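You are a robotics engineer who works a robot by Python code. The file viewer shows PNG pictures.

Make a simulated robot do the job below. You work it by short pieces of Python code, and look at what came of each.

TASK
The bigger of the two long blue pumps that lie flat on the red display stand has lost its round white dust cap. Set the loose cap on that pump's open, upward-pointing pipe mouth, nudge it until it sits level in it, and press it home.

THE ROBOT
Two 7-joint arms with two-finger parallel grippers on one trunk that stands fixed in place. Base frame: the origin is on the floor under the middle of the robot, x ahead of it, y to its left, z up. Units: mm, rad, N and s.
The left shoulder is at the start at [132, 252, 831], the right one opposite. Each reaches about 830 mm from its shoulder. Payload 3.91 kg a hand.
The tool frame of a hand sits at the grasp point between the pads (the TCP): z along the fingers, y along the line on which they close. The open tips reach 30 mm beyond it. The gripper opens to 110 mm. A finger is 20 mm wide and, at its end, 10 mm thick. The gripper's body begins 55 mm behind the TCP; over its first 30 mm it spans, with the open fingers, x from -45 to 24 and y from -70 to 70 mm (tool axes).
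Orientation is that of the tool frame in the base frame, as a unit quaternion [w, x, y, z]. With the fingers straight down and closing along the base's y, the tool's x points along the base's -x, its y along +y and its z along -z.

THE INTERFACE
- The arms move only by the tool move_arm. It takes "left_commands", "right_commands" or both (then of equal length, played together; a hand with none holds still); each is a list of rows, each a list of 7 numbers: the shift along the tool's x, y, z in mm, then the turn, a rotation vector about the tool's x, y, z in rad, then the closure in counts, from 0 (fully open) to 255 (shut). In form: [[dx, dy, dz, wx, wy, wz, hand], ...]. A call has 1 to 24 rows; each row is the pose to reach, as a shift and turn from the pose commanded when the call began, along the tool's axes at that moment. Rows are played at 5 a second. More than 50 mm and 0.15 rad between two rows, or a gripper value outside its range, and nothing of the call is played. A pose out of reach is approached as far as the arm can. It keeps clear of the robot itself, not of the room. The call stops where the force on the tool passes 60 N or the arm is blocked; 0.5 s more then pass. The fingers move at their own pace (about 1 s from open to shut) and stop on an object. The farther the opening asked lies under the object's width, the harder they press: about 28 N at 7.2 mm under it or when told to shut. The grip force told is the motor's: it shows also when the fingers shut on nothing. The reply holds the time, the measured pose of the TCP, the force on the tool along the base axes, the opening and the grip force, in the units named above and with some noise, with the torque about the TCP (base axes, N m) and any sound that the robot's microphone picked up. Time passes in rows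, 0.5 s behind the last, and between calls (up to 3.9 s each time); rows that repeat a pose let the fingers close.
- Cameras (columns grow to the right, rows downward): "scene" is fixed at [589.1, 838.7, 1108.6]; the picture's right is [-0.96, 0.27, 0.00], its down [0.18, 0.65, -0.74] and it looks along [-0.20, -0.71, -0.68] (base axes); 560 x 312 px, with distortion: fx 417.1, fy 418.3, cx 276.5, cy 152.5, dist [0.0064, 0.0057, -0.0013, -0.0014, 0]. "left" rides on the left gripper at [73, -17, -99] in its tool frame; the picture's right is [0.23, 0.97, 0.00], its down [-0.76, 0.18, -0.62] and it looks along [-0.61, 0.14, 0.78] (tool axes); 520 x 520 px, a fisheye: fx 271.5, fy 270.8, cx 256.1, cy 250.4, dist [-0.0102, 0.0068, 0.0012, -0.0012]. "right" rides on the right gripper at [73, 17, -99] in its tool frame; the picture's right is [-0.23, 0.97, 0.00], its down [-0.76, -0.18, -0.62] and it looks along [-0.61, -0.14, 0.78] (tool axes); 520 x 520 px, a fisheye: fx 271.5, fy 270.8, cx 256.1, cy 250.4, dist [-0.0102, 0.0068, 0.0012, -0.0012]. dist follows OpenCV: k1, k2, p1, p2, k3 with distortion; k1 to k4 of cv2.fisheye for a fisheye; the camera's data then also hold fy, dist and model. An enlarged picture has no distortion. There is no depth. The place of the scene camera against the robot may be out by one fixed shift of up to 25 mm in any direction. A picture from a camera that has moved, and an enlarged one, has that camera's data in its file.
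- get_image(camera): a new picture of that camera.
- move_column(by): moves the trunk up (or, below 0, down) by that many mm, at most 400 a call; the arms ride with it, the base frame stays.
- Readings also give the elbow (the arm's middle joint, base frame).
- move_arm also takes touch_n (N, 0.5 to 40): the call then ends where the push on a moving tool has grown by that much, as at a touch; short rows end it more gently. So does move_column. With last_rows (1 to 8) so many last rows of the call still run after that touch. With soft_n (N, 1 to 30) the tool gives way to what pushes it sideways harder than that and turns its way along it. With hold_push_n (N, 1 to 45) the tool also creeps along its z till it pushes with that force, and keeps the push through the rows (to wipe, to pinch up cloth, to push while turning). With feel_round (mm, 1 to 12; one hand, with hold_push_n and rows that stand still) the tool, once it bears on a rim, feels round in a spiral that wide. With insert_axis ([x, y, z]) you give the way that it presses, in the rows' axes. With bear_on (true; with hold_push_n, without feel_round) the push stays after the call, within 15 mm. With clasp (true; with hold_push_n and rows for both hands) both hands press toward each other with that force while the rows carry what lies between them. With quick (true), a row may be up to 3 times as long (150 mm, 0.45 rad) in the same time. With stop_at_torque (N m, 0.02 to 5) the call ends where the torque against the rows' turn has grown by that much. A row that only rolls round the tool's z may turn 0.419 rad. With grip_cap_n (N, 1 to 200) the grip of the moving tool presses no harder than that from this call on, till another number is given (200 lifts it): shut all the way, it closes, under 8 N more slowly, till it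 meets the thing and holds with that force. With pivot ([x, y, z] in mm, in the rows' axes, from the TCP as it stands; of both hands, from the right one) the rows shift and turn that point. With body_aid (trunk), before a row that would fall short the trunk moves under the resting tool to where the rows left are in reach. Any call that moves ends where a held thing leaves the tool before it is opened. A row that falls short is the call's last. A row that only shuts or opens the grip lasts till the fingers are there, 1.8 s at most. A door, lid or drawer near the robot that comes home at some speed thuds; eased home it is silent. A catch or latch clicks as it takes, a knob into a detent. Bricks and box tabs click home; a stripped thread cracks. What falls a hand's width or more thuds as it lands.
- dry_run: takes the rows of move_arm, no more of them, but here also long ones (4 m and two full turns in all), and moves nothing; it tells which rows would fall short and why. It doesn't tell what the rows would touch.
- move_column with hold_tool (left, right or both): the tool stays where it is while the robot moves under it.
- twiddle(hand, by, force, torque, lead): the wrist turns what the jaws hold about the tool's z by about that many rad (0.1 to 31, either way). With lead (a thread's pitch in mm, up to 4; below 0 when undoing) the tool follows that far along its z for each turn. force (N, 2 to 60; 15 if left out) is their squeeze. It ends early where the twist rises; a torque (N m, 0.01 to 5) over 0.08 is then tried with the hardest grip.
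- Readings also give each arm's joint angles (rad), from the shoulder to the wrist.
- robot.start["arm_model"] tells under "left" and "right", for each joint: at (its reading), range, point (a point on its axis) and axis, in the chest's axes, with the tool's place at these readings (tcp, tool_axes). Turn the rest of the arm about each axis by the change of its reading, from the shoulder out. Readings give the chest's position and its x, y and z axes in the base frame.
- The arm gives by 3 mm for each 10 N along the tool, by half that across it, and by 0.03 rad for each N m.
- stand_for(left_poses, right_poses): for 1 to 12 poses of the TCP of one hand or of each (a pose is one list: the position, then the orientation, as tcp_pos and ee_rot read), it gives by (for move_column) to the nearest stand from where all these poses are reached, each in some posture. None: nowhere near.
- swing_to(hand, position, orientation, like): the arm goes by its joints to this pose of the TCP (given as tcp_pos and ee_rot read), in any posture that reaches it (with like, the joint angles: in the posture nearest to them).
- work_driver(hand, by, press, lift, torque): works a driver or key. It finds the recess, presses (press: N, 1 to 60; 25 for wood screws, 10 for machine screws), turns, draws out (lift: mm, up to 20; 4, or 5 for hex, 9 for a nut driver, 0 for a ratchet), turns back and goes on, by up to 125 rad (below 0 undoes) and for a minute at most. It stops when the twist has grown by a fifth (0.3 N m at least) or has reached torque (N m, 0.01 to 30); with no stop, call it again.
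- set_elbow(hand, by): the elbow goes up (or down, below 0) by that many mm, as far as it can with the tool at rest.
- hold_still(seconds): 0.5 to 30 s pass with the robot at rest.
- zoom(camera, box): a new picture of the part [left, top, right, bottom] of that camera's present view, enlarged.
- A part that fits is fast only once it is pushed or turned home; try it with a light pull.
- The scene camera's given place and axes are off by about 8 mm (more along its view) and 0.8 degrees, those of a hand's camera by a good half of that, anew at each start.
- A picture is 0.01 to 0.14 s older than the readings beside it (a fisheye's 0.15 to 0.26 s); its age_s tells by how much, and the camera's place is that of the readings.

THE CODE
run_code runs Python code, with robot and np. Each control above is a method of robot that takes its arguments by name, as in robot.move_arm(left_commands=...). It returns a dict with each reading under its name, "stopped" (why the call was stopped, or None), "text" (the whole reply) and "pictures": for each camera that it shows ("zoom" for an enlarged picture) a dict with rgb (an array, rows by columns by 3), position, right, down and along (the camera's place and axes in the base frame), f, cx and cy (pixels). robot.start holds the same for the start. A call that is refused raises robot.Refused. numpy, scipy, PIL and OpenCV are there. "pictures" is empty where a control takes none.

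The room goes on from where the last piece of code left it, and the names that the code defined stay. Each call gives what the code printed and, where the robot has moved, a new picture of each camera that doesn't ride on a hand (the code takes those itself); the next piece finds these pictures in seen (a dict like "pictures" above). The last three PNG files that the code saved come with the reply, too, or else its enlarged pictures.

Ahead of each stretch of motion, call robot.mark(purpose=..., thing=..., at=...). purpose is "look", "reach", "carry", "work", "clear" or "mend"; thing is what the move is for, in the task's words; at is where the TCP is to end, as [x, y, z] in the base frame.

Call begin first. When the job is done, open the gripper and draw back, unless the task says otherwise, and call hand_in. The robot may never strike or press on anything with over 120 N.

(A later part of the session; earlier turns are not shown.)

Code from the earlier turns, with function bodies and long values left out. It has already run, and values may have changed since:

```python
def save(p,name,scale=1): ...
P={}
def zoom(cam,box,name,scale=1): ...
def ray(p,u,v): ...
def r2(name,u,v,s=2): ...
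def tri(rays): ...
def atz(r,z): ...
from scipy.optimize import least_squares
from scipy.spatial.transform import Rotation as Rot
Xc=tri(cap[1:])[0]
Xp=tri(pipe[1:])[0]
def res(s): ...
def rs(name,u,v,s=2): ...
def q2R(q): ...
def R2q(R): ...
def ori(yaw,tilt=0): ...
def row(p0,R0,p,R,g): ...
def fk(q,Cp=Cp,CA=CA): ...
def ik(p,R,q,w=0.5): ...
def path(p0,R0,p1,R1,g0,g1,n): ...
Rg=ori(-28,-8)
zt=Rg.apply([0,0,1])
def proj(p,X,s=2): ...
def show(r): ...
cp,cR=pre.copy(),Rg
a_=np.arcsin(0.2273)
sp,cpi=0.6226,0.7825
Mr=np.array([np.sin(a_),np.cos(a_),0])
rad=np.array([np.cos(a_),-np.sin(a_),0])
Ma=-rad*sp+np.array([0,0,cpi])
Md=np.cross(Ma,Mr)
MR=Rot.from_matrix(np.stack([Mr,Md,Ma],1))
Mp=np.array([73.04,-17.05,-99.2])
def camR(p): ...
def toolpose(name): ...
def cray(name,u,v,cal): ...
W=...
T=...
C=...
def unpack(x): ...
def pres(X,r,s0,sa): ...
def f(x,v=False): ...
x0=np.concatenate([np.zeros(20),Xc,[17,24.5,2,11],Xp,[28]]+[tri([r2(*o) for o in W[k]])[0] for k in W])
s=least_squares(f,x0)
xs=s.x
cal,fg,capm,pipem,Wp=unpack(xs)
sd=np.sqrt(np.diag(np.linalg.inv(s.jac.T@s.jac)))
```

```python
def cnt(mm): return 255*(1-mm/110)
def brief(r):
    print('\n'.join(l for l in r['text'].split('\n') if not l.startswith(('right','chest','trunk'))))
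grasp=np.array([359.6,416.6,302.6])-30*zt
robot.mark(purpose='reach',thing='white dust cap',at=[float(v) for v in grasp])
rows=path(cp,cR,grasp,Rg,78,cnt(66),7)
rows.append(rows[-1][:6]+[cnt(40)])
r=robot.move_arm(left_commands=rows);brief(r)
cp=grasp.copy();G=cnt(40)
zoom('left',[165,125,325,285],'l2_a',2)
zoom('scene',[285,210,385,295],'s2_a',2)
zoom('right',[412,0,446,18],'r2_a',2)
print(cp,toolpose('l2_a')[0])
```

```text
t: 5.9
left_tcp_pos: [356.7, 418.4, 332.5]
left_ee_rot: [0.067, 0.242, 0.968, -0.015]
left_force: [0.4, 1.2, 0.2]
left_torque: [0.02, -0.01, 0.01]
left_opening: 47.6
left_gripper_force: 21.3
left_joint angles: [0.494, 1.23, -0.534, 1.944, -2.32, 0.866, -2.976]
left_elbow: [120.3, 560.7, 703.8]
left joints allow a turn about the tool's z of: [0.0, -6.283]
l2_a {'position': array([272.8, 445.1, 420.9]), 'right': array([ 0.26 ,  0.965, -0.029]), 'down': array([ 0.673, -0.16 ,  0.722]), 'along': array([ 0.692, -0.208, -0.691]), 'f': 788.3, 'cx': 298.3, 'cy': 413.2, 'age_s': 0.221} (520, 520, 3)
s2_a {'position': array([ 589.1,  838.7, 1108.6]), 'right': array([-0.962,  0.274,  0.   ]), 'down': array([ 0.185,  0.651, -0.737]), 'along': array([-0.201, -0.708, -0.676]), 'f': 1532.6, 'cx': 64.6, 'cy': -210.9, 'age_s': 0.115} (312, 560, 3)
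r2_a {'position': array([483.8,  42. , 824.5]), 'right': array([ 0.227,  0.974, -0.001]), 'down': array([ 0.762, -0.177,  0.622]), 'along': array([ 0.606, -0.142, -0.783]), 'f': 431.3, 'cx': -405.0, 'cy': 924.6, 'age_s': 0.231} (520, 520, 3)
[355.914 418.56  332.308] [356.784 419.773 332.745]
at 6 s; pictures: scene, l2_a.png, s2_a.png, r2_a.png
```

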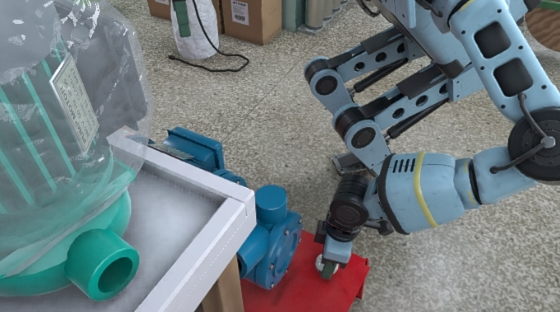

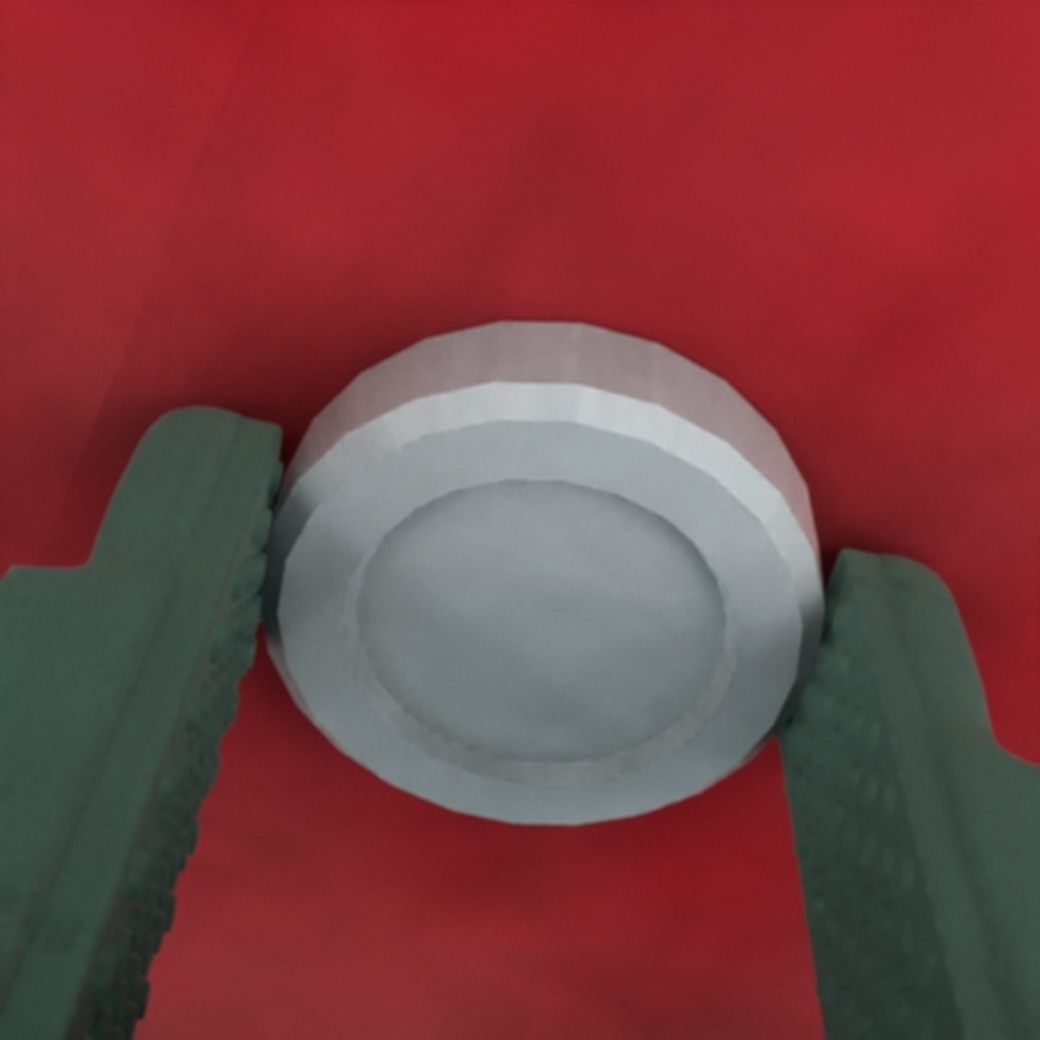

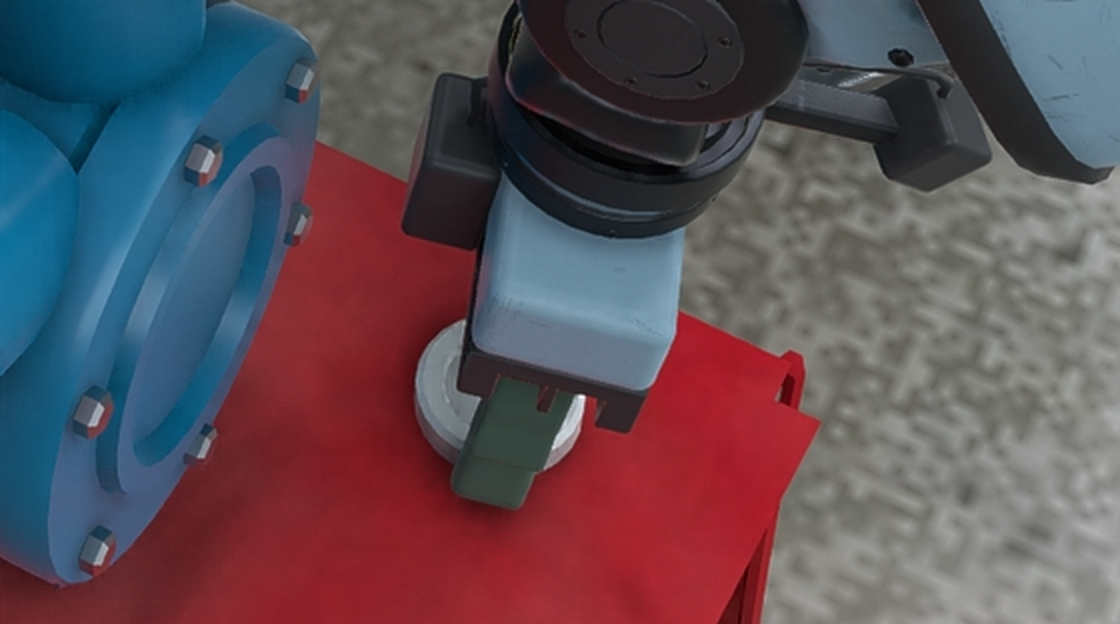

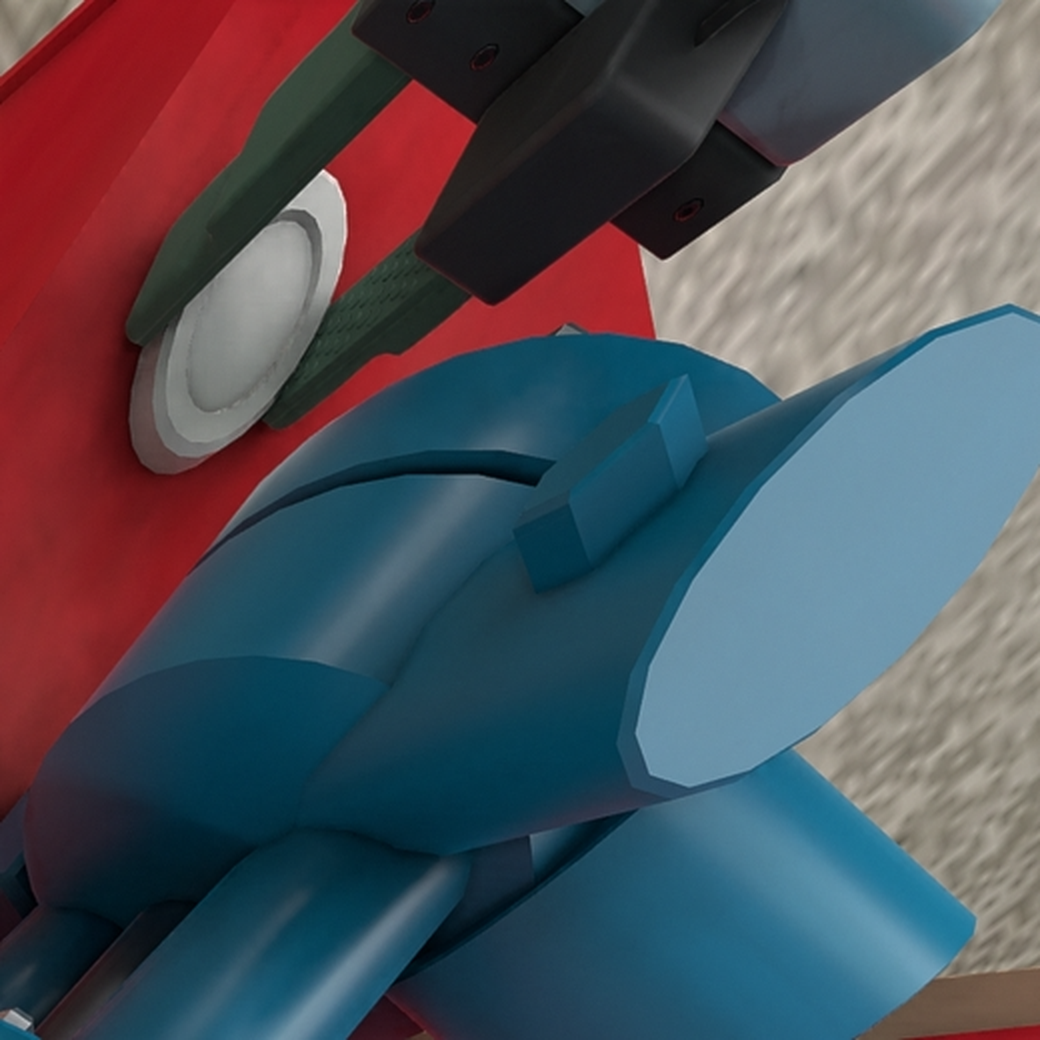

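```python
capb=np.array([359.8,416.6,298.5])
off=Rg.inv().apply(capb-cp);print(off)
def bez(Ps,s):
    return (1-s)**3*Ps[0]+3*(1-s)**2*s*Ps[1]+3*(1-s)*s*s*Ps[2]+s**3*Ps[3]
def bezpts(Ps,n):
    S=np.linspace(0,1,400);pts=np.array([bez(Ps,s) for s in S]);L=np.r_[0,np.cumsum(np.linalg.norm(np.diff(pts,axis=0),axis=1))]
    u=(1-np.cos(np.pi*np.arange(1,n+1)/n))/2
    return [(ui,bez(Ps,np.interp(ui*L[-1],L,S))) for ui in u]
Ps=np.array([capb,[356,418,500],[365,415,625],[472.7,388,556]])
rows=[]
for u,b in bezpts(Ps,15):
    R=ori(-28+18*u,-8);p=b-R.apply(off);rows.append(row(cp,cR,p,R,G))
    print(b.round(0),'face',round((np.array([455.6,432])-b[:2])@[.707,-.707]),'pipe',round(np.linalg.norm(b[:2]-pipem[:2])))
dr=robot.dry_run(left_commands=rows)['text'];print(dr)
ok=all((b[2]>505 or (np.array([455.6,432])-b[:2])@[.707,-.707]>38) and (b[2]>545 or np.linalg.norm(b[:2]-pipem[:2])>72) for u,b in bezpts(Ps,100));print(ok)
if 'every row' in dr and ok:
    robot.mark(purpose='carry',thing='white dust cap',at=[float(v) for v in p-[0,0,28]])
    r=robot.move_arm(left_commands=rows);brief(r);cp,cR=p.copy(),R
    zoom('left',[165,115,325,275],'l3_a',2)
    zoom('scene',[230,170,320,230],'s3_a',2)
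    zoom('right',[420,10,480,70],'r3_a',2)
    print(cp,toolpose('l3_a')[0])
```

```text
[ 0.396  0.094 34.085]
[360. 417. 302.] face 57 pipe 117
[360. 417. 314.] face 57 pipe 117
[359. 417. 333.] face 57 pipe 117
[359. 417. 358.] face 58 pipe 117
[359. 417. 389.] face 57 pipe 117
[360. 417. 423.] face 57 pipe 116
[362. 416. 460.] face 55 pipe 114
[367. 415. 497.] face 50 pipe 109
[376. 413. 533.] face 43 pipe 100
[393. 408. 563.] face 28 pipe 83
[419. 402. 575.] face 5 pipe 56
[443. 396. 571.] face -17 pipe 31
[460. 391. 564.] face -32 pipe 14
[469. 389. 558.] face -40 pipe 3
[473. 388. 556.] face -43 pipe 0
every row is in reach
True
t: 9.2
left_tcp_pos: [468.5, 388.6, 589.6]
left_ee_rot: [0.071, 0.087, 0.994, -0.006]
left_force: [0.0, 0.5, 0.1]
left_torque: [0.01, -0.01, -0.01]
left_opening: 47.4
left_gripper_force: 27.4
left_joint angles: [0.276, 2.18, 0.014, 2.203, -1.52, 0.705, -2.499]
left_elbow: [251.5, 526.4, 983.1]
left joints allow a turn about the tool's z of: [0.349, -5.585]
l3_a {'position': array([379.6, 387.1, 677.2]), 'right': array([-0.052,  0.998, -0.033]), 'down': array([0.686, 0.059, 0.726]), 'along': array([ 0.726,  0.015, -0.688]), 'f': 776.5, 'cx': 298.3, 'cy': 445.3, 'age_s': 0.243} (520, 520, 3)
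s3_a {'position': array([ 589.1,  838.7, 1108.6]), 'right': array([-0.962,  0.274,  0.   ]), 'down': array([ 0.185,  0.651, -0.737]), 'along': array([-0.201, -0.708, -0.676]), 'f': 2173.7, 'cx': 287.4, 'cy': -91.2, 'age_s': 0.137} (312, 560, 3)
r3_a {'position': array([483.8,  42.1, 824.5]), 'right': array([ 0.227,  0.974, -0.001]), 'down': array([ 0.762, -0.177,  0.623]), 'along': array([ 0.606, -0.142, -0.782]), 'f': 401.7, 'cx': -341.8, 'cy': 861.3, 'age_s': 0.219} (520, 520, 3)
[468.398 388.663 589.808] [467.759 388.791 589.499]
at 9 s; pictures: scene, l3_a.png, s3_a.png, r3_a.png
```

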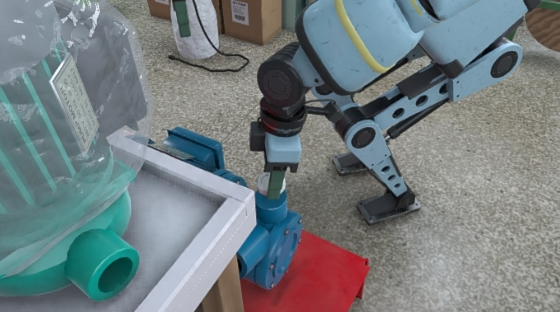

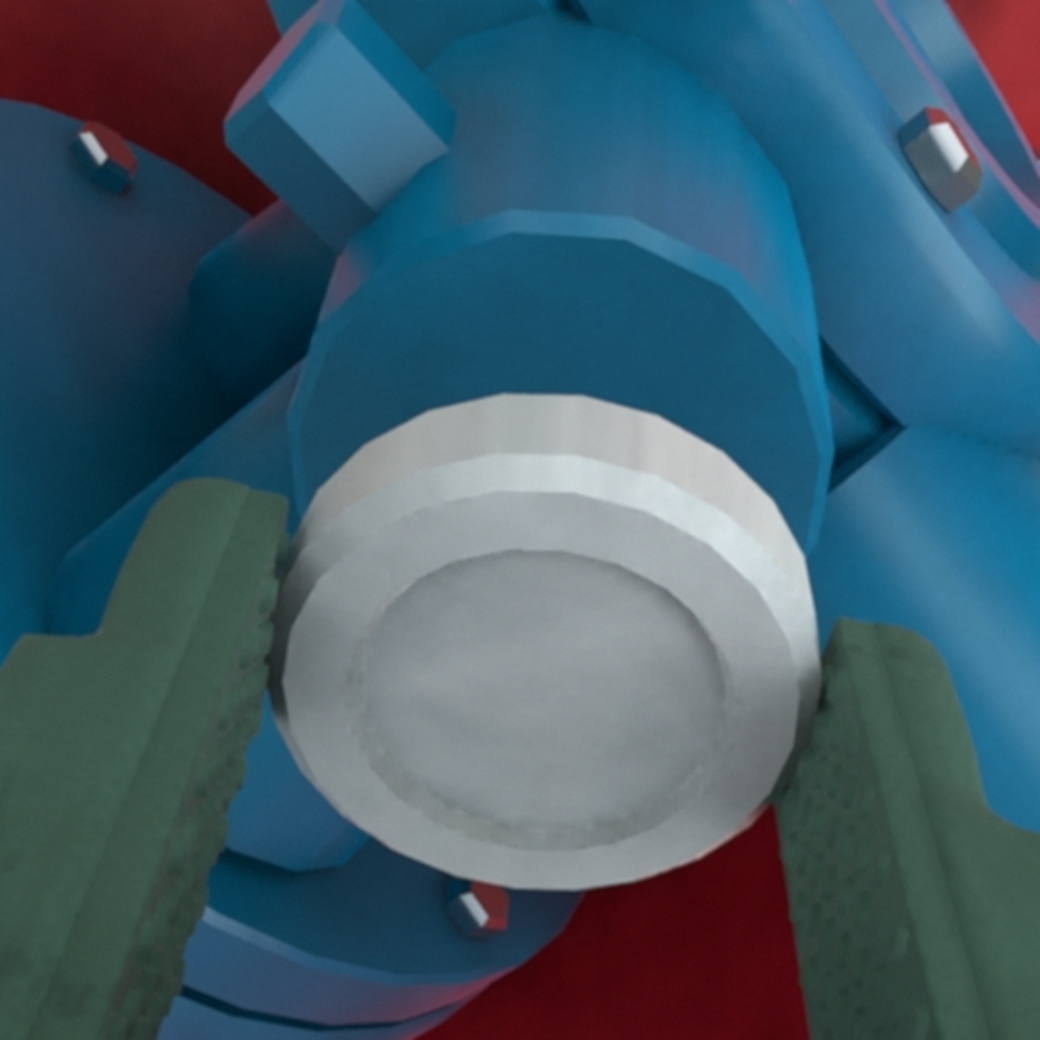

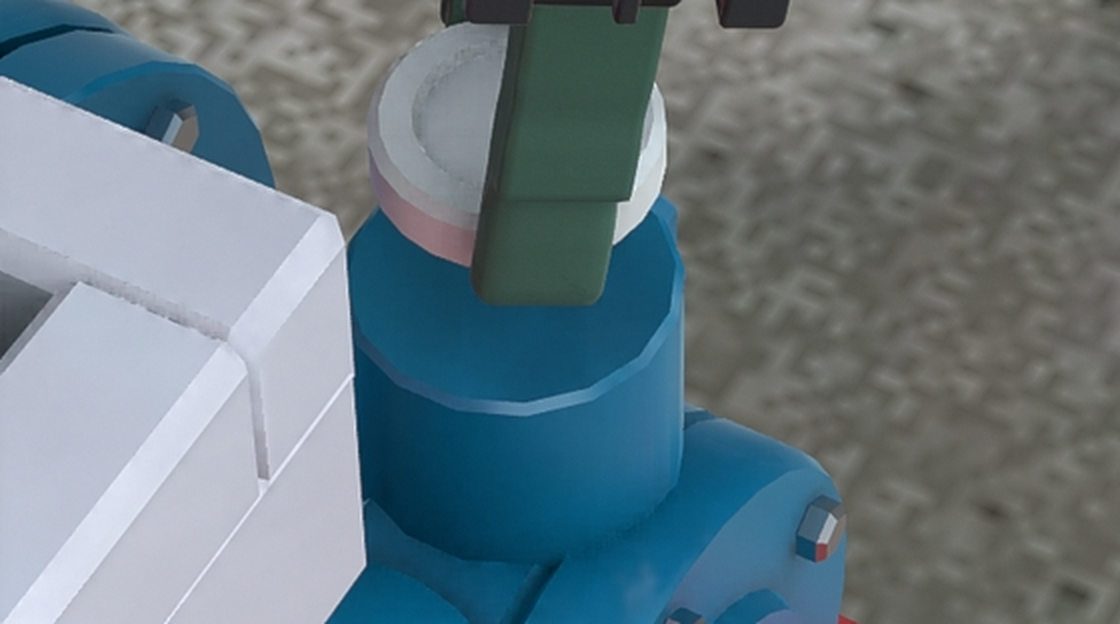

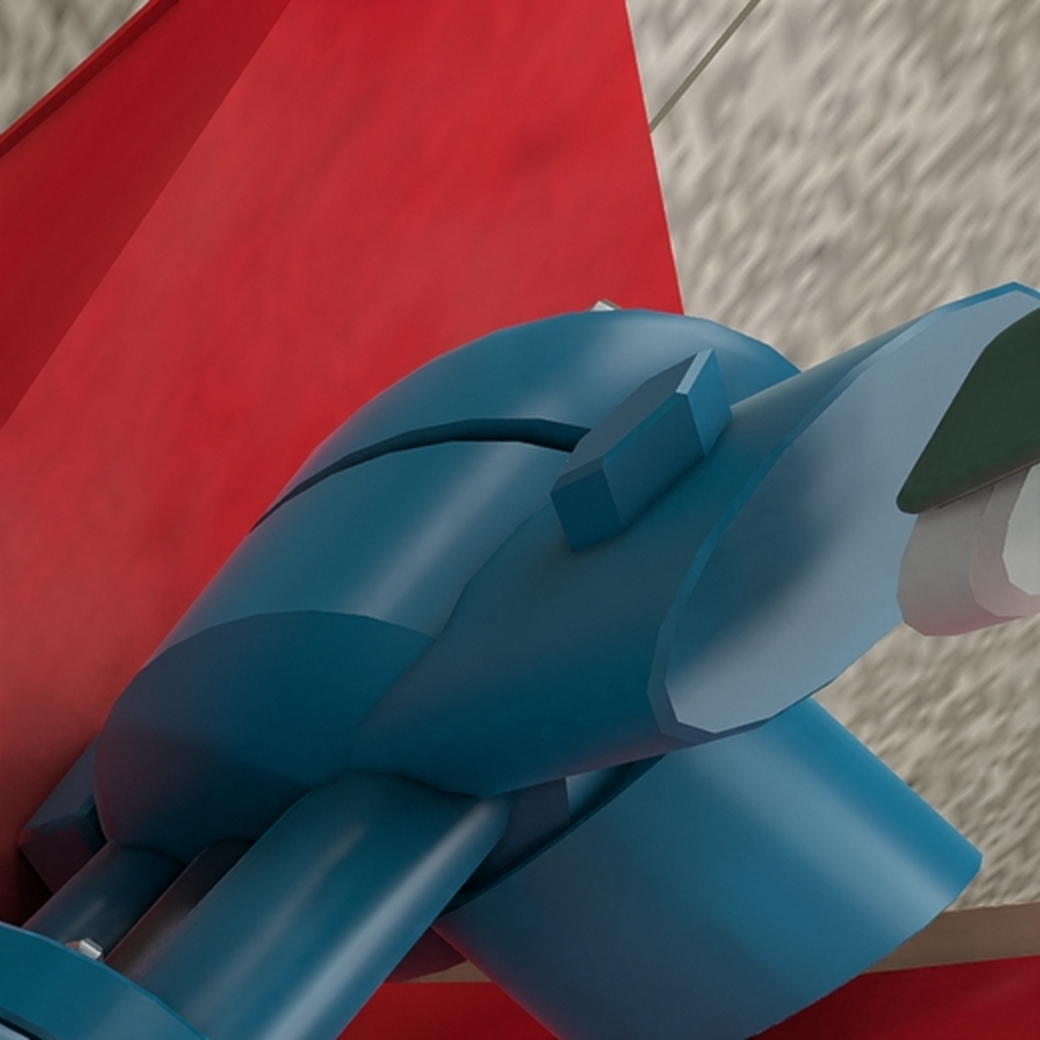

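```python
def fitc(groups,x0,tilt=False):
    def g(x):
        n=np.array([x[3],x[4],1.]) if tilt else np.array([0,0,1.]);n/=np.linalg.norm(n);e=[]
        for dz,rr,obs in groups:
            c=x[:3]-dz*n
            for ob in obs:
                o,d=cray(*ob,cal);X=o+d*((c-o)@n)/(d@n);e.append(np.linalg.norm(X-c)-rr)
        return e
    s=least_squares(g,list(x0)+([0,0] if tilt else []));return s.x,round(float(np.std(s.fun)),2)
def L(n,pts): return [(n,u,v) for u,v in pts]
pl=L('l3_a',[(512,232),(623,239),(724,286),(795,368),(404,264),(322,335),(299,425),(821,460)])
ps=L('s3_a',[(523,402),(460,397),(585,388),(676,258),(354,291),(405,374),(637,357)])
print('pipe',fitc([(0,pipem[3],pl)],pipem[:3]),fitc([(0,pipem[3],pl+ps)],pipem[:3]),fitc([(0,pipem[3],pl+C['pipe'])],pipem[:3],True))
gl=[(0,capm[3],L('l3_a',[(540,549),(736,690),(347,690),(545,847)])),
(capm[5],capm[4],L('l3_a',[(500,454),(583,454),(660,474),(730,513),(420,472),(505,887),(575,890)])),
(capm[6],capm[4],L('l3_a',[(505,393),(584,395),(657,414),(722,449),(428,410),(364,444)]))]
gs=[(capm[5],capm[4],L('s3_a',[(368,125),(666,130),(470,232),(415,209)])),(capm[6],capm[4],L('s3_a',[(468,266),(430,252),(615,245)])),(0,capm[3],L('s3_a',[(412,110)]))]
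print('cap',fitc(gl,[472,388,567]),fitc(gl+gs,[472,388,567]),fitc(gl+gs,[472,388,567],True))
```

```text
pipe (array([475.287, 387.418, 527.605]), 0.27) (array([473.769, 388.058, 529.426]), 0.8) (array([473.024, 387.937, 528.805,   0.045,  -0.01 ]), 0.72)
cap (array([471.638, 388.227, 568.744]), 0.12) (array([471.822, 388.537, 568.38 ]), 0.27) (array([471.649, 388.384, 568.669,  -0.   ,   0.06 ]), 0.2)
at 9 s; pictures: none, as the robot has not moved
```

```python
allo=pl+ps+C['pipe']
tab=[]
for ob in allo:
    X=atz(cray(*ob,cal),528.5)-[473,388,528.5]
    tab.append((np.degrees(np.arctan2(X[1],X[0]))%360,np.linalg.norm(X),ob))
for a,rr,ob in sorted(tab): print(round(a,1),round(rr,2),ob)
zoom('left',[200,135,305,240],'l3_b',2)
zoom('scene',[250,175,295,215],'s3_b',2)
zoom('right',[440,15,490,65],'r3_b',2)
```

```text
12.0 27.89 ('l_pipe', 500, 776)
33.2 27.64 ('r_cap2', 826, 726)
35.4 28.03 ('s3_a', 405, 374)
57.0 28.12 ('s3_a', 460, 397)
57.1 28.28 ('s_pipe', 460, 346)
78.5 28.29 ('s_pipe', 523, 351)
78.6 28.12 ('s3_a', 523, 402)
80.5 28.47 ('l_pipe', 683, 665)
98.1 27.22 ('l3_a', 821, 460)
100.3 28.21 ('s_pipe', 585, 337)
100.5 28.07 ('s3_a', 585, 388)
100.9 28.09 ('l_pipe', 695, 597)
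121.4 26.62 ('l3_a', 795, 368)
122.9 28.16 ('s3_a', 637, 357)
146.0 26.27 ('l3_a', 724, 286)
169.6 26.07 ('l3_a', 623, 239)
170.3 28.26 ('r_cap2', 1012, 314)
170.5 28.28 ('s_pipe', 676, 207)
170.8 28.27 ('s3_a', 676, 258)
172.6 28.22 ('l_pipe', 556, 394)
192.2 28.58 ('l_pipe', 484, 377)
192.6 26.2 ('l3_a', 512, 232)
211.8 28.9 ('l_pipe', 411, 386)
212.9 28.52 ('r_cap2', 853, 399)
216.4 27.01 ('l3_a', 404, 264)
240.3 28.12 ('l3_a', 322, 335)
257.8 27.86 ('s_pipe', 503, 102)
262.2 27.83 ('l3_a', 299, 425)
278.1 28.27 ('l_pipe', 288, 570)
280.5 28.38 ('r_cap2', 650, 669)
303.3 28.43 ('r_cap2', 635, 738)
324.3 28.24 ('r_cap2', 649, 777)
345.5 27.56 ('r_cap2', 688, 787)
351.8 26.95 ('s3_a', 354, 291)
352.1 27.01 ('s_pipe', 354, 240)
l3_b {'position': array([379.6, 387.1, 677.2]), 'right': array([-0.052,  0.998, -0.033]), 'down': array([0.686, 0.059, 0.726]), 'along': array([ 0.726,  0.015, -0.688]), 'f': 1226.1, 'cx': 278.0, 'cy': 566.7, 'age_s': 0.243} (520, 520, 3)
s3_b {'position': array([ 589.1,  838.7, 1108.6]), 'right': array([-0.962,  0.274,  0.   ]), 'down': array([ 0.185,  0.651, -0.737]), 'along': array([-0.201, -0.708, -0.676]), 'f': 3254.0, 'cx': 310.9, 'cy': -174.9, 'age_s': 0.137} (312, 560, 3)
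r3_b {'position': array([483.8,  42.1, 824.5]), 'right': array([ 0.227,  0.974, -0.001]), 'down': array([ 0.762, -0.177,  0.623]), 'along': array([ 0.606, -0.142, -0.782]), 'f': 461.8, 'cx': -470.7, 'cy': 990.3, 'age_s': 0.219} (520, 520, 3)
at 9 s; pictures: l3_b.png, s3_b.png, r3_b.png
```

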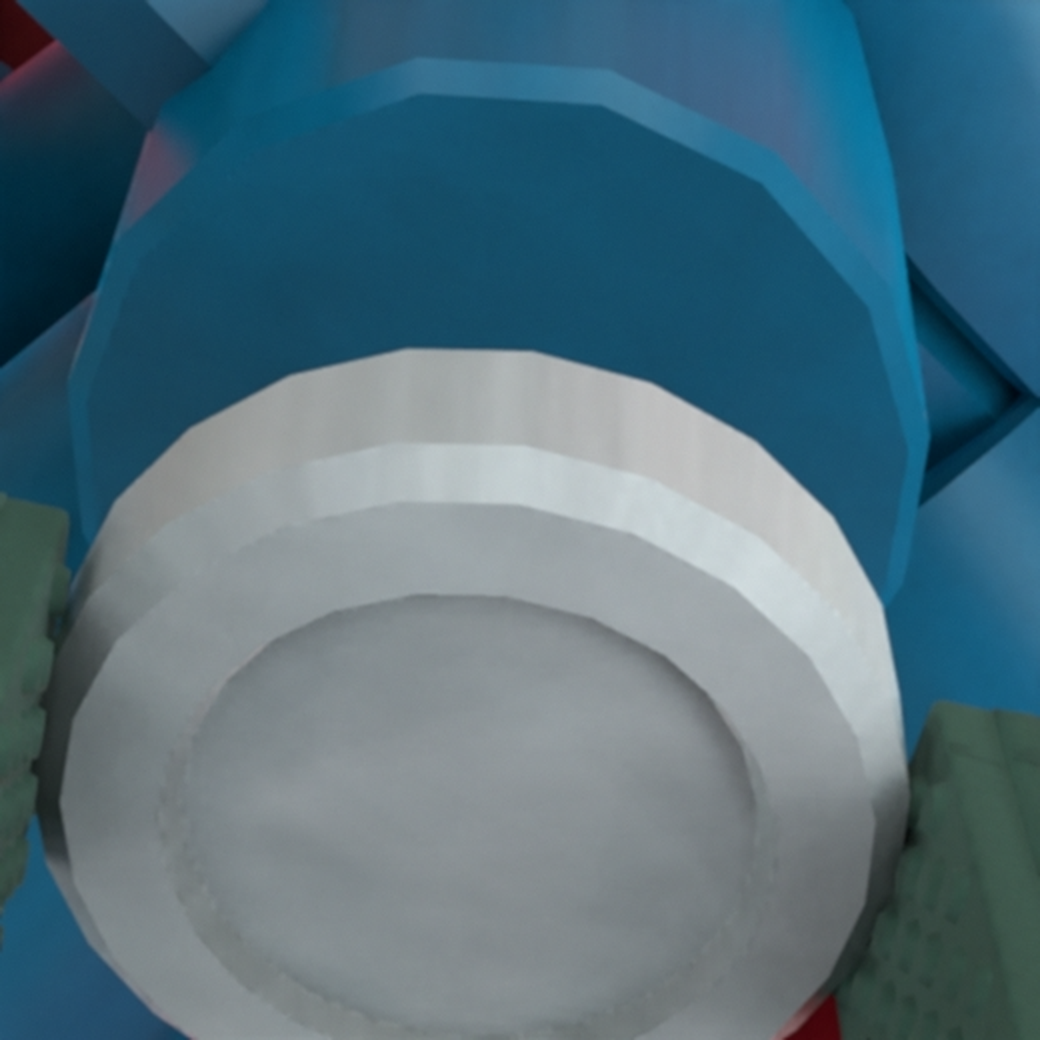

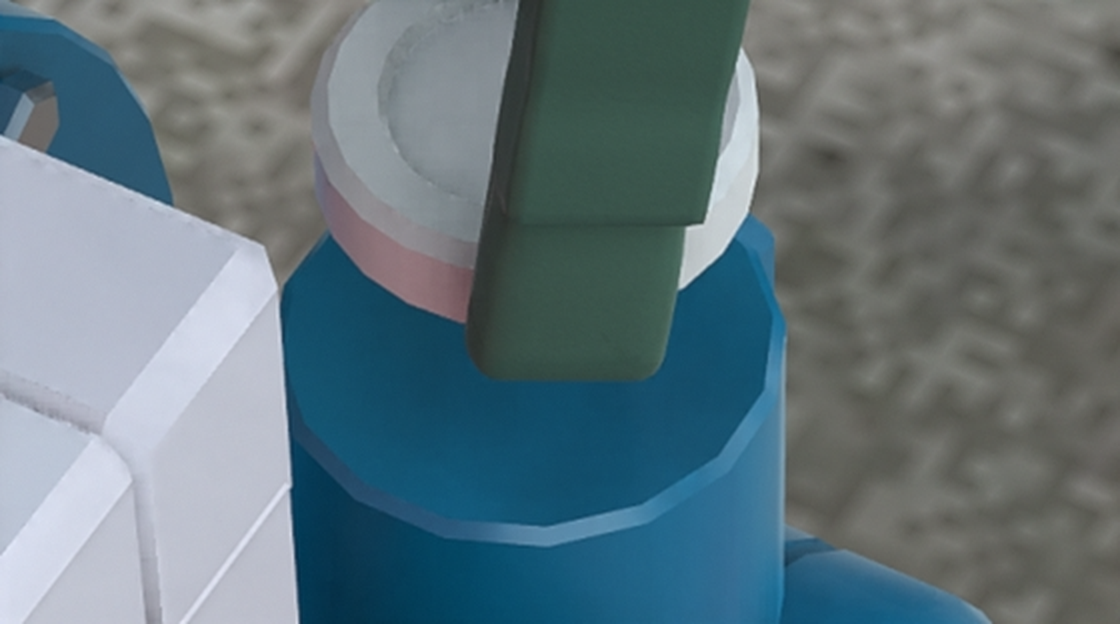

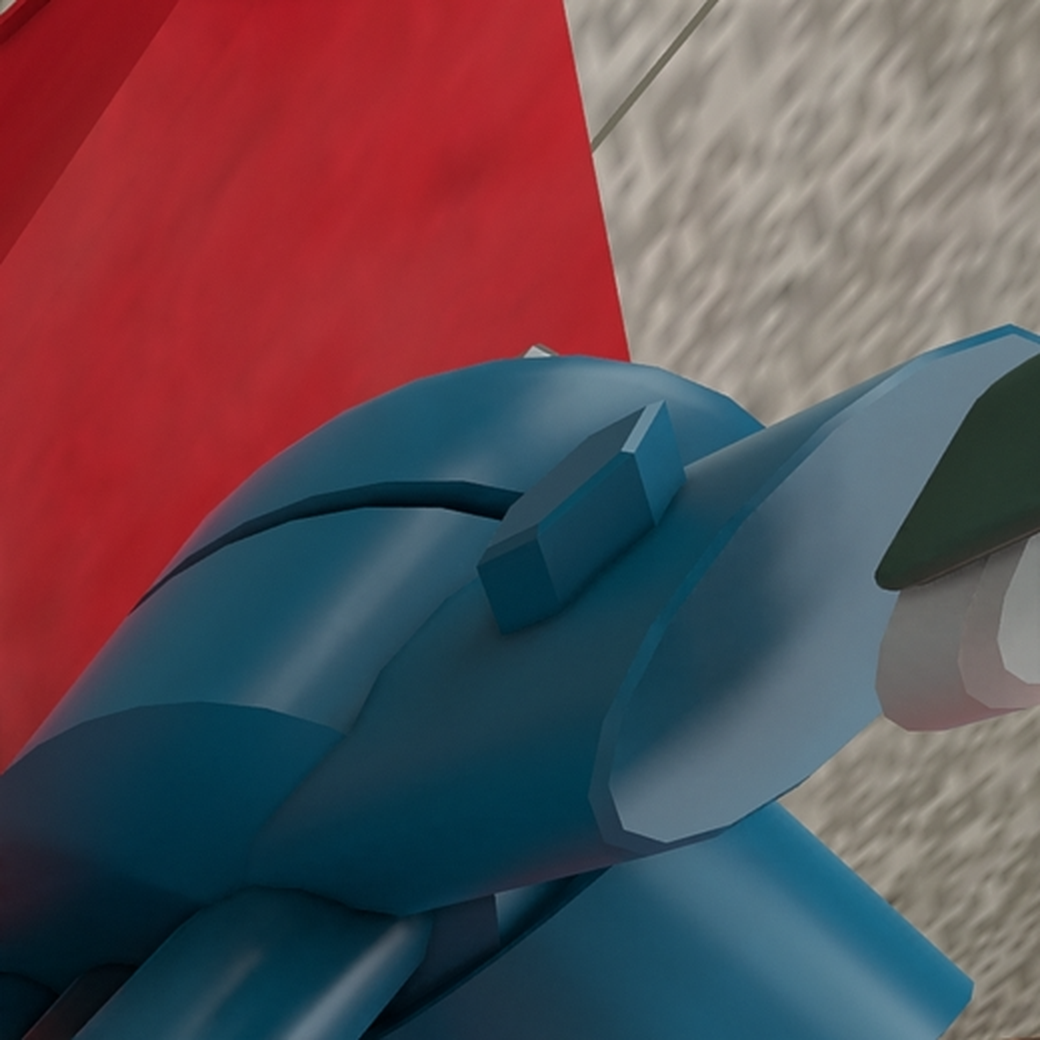

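```python
robot.mark(purpose='carry',thing='white dust cap',at=[float(v) for v in cp+[1.3,-0.6,-29]])
ds=[[0.6,-0.3,-5],[1.1,-0.5,-10],[1.3,-.6,-15],[1.3,-.6,-20],[1.3,-.6,-23.5],[1.3,-.6,-26]]+[[1.3,-.6,-27.2-1.1*i] for i in range(8)]
rows=[row(cp,cR,cp+d,cR,G) for d in ds]
hover=cp.copy()
r=robot.move_arm(left_commands=rows,touch_n=3);brief(r)
zoom('left',[165,115,325,275],'l4_a',2)
zoom('scene',[250,175,295,215],'s4_a',2)
zoom('right',[425,22,465,55],'r4_a',2)
print(toolpose('l4_a')[0])
```

```text
t: 11.5
left_tcp_pos: [467.8, 388.4, 563.7]
left_ee_rot: [0.072, 0.088, 0.993, -0.007]
left_force: [-1.5, 0.4, 0.6]
left_torque: [0.0, 0.0, 0.01]
left_opening: 47.4
left_gripper_force: 27.3
left_joint angles: [0.164, 2.183, 0.042, 2.182, -1.609, 0.653, -2.433]
left_elbow: [265.1, 523.6, 970.3]
left joints allow a turn about the tool's z of: [0.524, -5.411]
stopped in row 9 (left hand): the force on the tool changed by as much as was asked; the commanded pose now lies on the row's line, as far along as the tool got
l4_a {'position': array([381.4, 386.8, 649.6]), 'right': array([-0.051,  0.998, -0.035]), 'down': array([0.685, 0.06 , 0.727]), 'along': array([ 0.727,  0.013, -0.686]), 'f': 776.5, 'cx': 298.3, 'cy': 445.3, 'age_s': 0.235} (520, 520, 3)
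s4_a {'position': array([ 589.1,  838.7, 1108.6]), 'right': array([-0.962,  0.274,  0.   ]), 'down': array([ 0.185,  0.651, -0.737]), 'along': array([-0.201, -0.708, -0.676]), 'f': 3254.0, 'cx': 310.9, 'cy': -174.9, 'age_s': 0.129} (312, 560, 3)
r4_a {'position': array([483.7,  42. , 824.5]), 'right': array([ 0.227,  0.974, -0.001]), 'down': array([ 0.762, -0.177,  0.622]), 'along': array([ 0.606, -0.142, -0.783]), 'f': 426.3, 'cx': -394.5, 'cy': 914.1, 'age_s': 0.211} (520, 520, 3)
[469.706 388.3   562.045]
at 12 s; pictures: scene, l4_a.png, s4_a.png, r4_a.png
```

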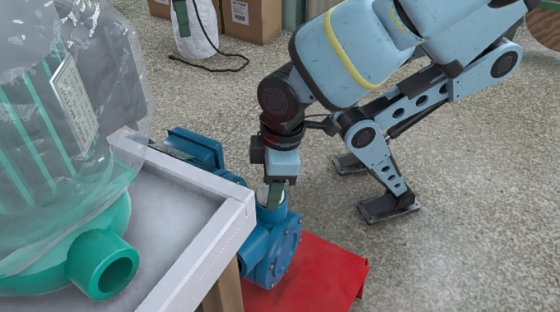

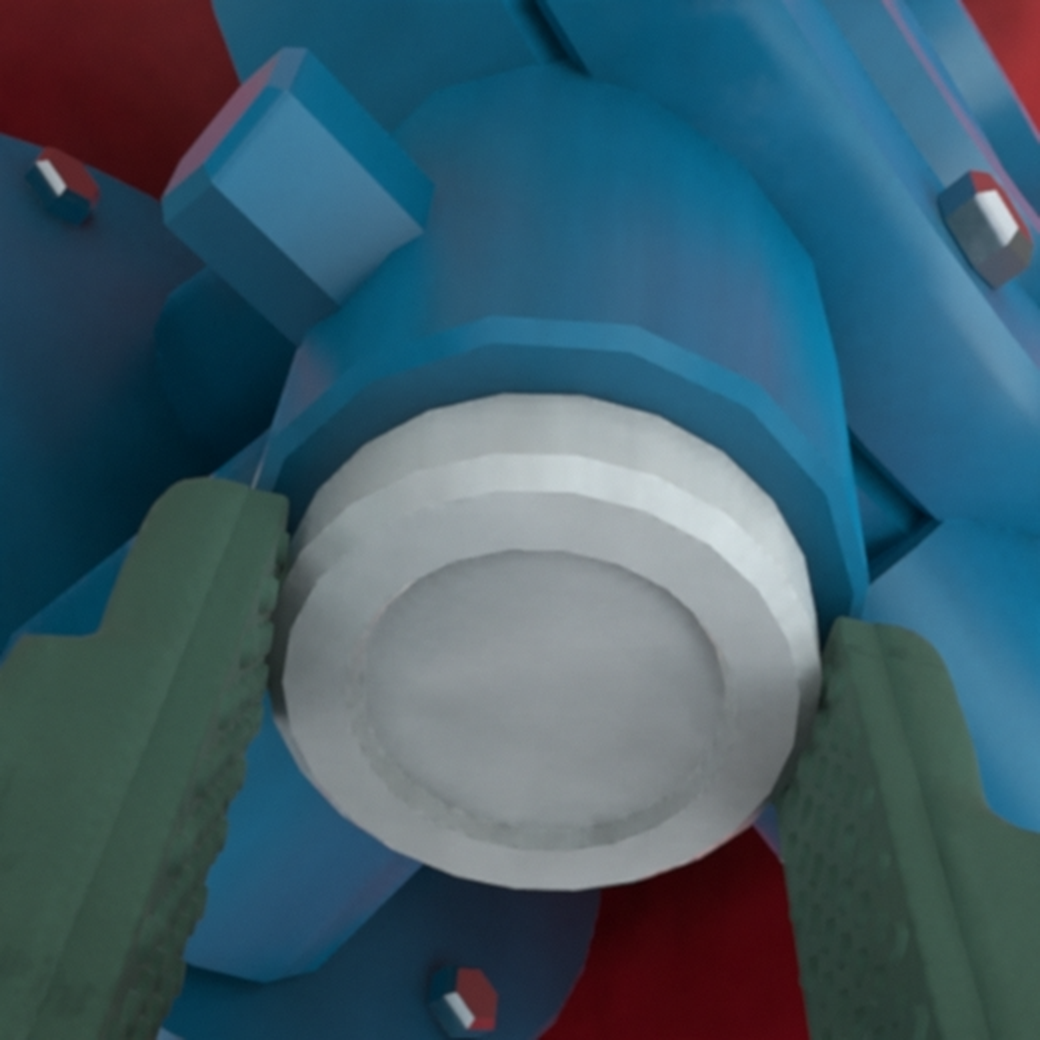

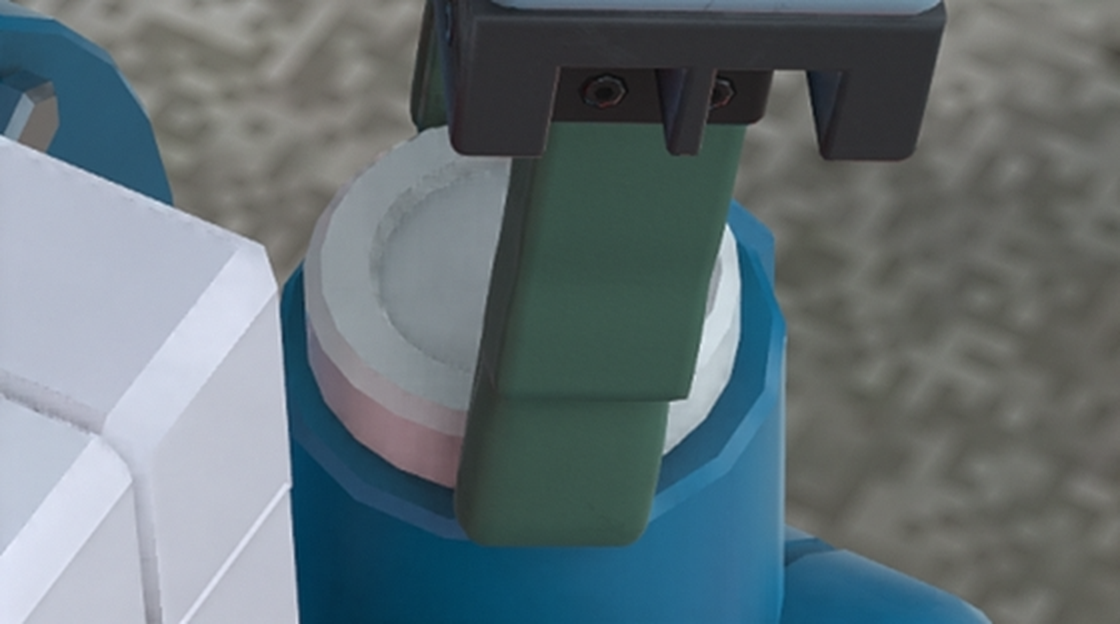

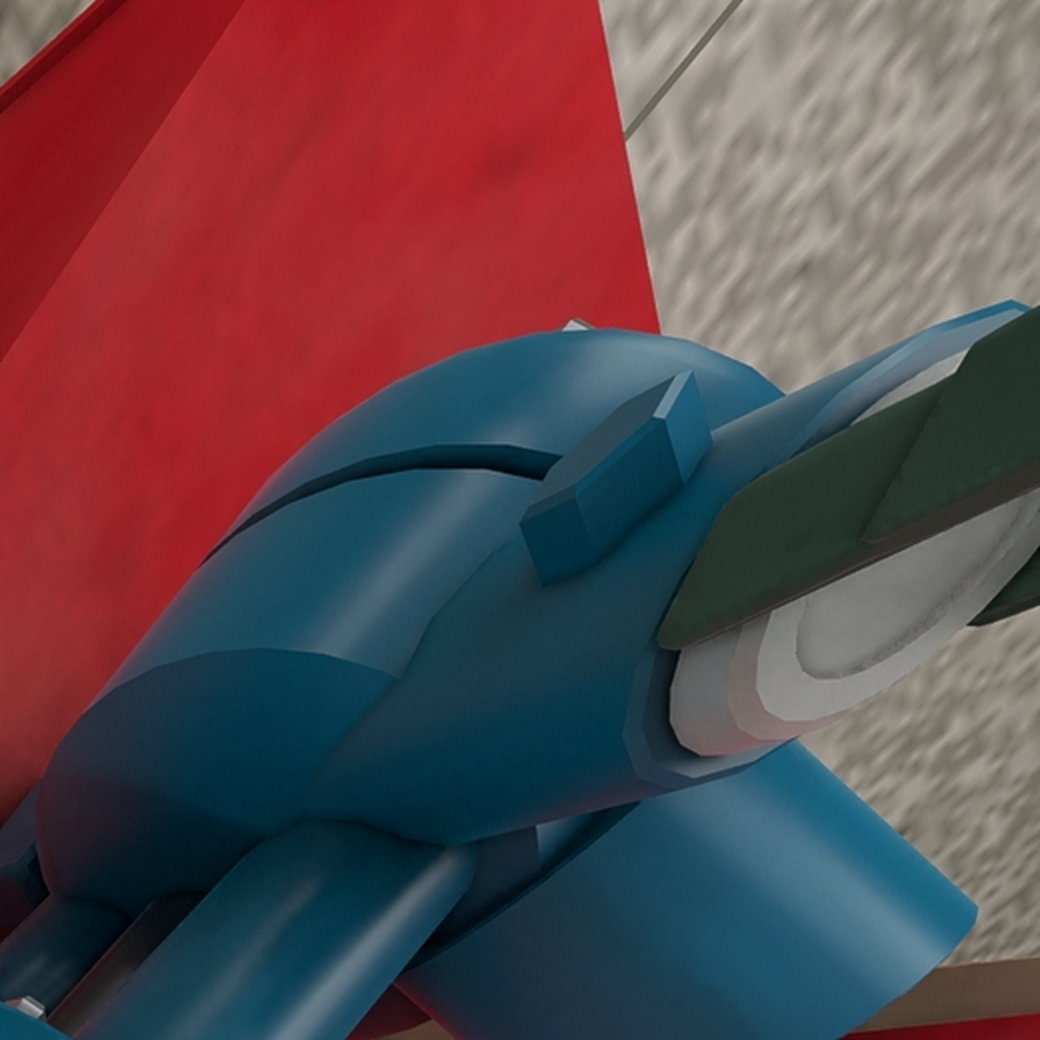

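```python
def fit2(obs,rr,z=528.5):
    X=np.array([atz(cray(*ob,cal),z)[:2] for ob in obs])
    s=least_squares(lambda c:np.linalg.norm(X-c,axis=1)-rr,[473,388]);return s.x,s.fun.round(2)
print('L pipe',fit2(L('l4_a',[(495,343),(628,353),(746,410),(826,503),(853,605),(372,380),(281,460)]),28.2))
print('L cap',fit2(L('l4_a',[(505,393),(584,395),(657,414),(722,449),(428,410),(364,444),(773,499),(315,492)]),24.64))
print('S pipe',fit2(L('s4_a',[(354,481),(717,456),(772,313),(762,390)])+L('s3_b',[(545,526),(450,520),(641,504)]),28.2))
print('S cap',fit2(L('s4_a',[(455,488),(405,471),(358,441),(323,398),(668,455),(712,408)]),24.64),fit2(L('s4_a',[(304,270),(741,262),(465,427),(410,417),(350,382)]),24.64,537.7))
print('R pipe',fit2(L('r4_a',[(694,778),(654,766),(641,729),(1012,309),(655,661)]),28.2))
print('R cap',fit2(L('r4_a',[(708,756),(680,746),(668,713),(675,667),(882,398),(930,367)]),24.64))
```

```text
L pipe (array([473.936, 387.349]), array([ 0.02,  0.06, -0.03, -0.1 ,  0.08,  0.  , -0.02]))
L cap (array([474.663, 387.465]), array([-0.1 , -0.08, -0.01,  0.09, -0.04,  0.01,  0.09,  0.16]))
S pipe (array([473.301, 388.177]), array([ 0.23,  0.04,  0.15, -0.02, -0.13, -0.04, -0.01]))
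S cap (array([473.161, 387.267]), array([-0.14, -0.05,  0.05,  0.06,  0.27, -0.18])) (array([473.024, 386.285]), array([-0.12,  0.25, -0.59,  0.27,  0.51]))
R pipe (array([472.446, 387.67 ]), array([-0.27,  0.05,  0.06, -0.2 , -0.06]))
R cap (array([472.82 , 388.427]), array([-0.05,  0.08, -0.01, -0.03,  0.  ,  0.  ]))
at 12 s; pictures: none, as the robot has not moved
```

```python
cp=np.array([469.7,388.1,562.3])
dn=cR.inv().apply([0,0,-1])
robot.mark(purpose='work',thing='white dust cap',at=[float(v) for v in cp-[0,0,2]])
rows=[[float(v) for v in dn*d]+[0,0,0,G] for d in (1,2.2,3.5,4.8,6,7.2,8.2,8.8,8.8,8.8)]
r=robot.move_arm(left_commands=rows,touch_n=35);brief(r)
zoom('left',[165,115,325,275],'l5_a',2)
zoom('scene',[250,175,295,215],'s5_a',2)
zoom('right',[425,22,465,55],'r5_a',2)
print(toolpose('l5_a')[0])
```

```text
t: 13.7
left_tcp_pos: [467.8, 388.0, 562.0]
left_ee_rot: [0.073, 0.087, 0.994, -0.002]
left_force: [-5.7, 7.4, 20.7]
left_mean force: [-5.44, 6.97, 21.68]
left_torque: [0.1, 0.12, 0.05]
left_opening: 47.4
left_gripper_force: 27.8
left_joint angles: [0.152, 2.185, 0.047, 2.18, -1.623, 0.651, -2.419]
left_elbow: [270.8, 522.1, 967.8]
left joints allow a turn about the tool's z of: [0.524, -5.411]
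heard: snap
l5_a {'position': array([380.7, 386.7, 649.6]), 'right': array([-0.052,  0.998, -0.028]), 'down': array([0.684, 0.056, 0.727]), 'along': array([ 0.727,  0.019, -0.686]), 'f': 776.5, 'cx': 298.3, 'cy': 445.3, 'age_s': 0.227} (520, 520, 3)
s5_a {'position': array([ 589.1,  838.7, 1108.6]), 'right': array([-0.962,  0.274,  0.   ]), 'down': array([ 0.185,  0.651, -0.737]), 'along': array([-0.201, -0.708, -0.676]), 'f': 3254.0, 'cx': 310.9, 'cy': -174.9, 'age_s': 0.121} (312, 560, 3)
r5_a {'position': array([483.5,  41.7, 826.6]), 'right': array([0.227, 0.974, 0.   ]), 'down': array([ 0.761, -0.178,  0.624]), 'along': array([ 0.607, -0.141, -0.782]), 'f': 426.3, 'cx': -394.5, 'cy': 914.1, 'age_s': 0.237} (520, 520, 3)
[469.025 388.876 562.078]
at 14 s; pictures: scene, l5_a.png, s5_a.png, r5_a.png
```

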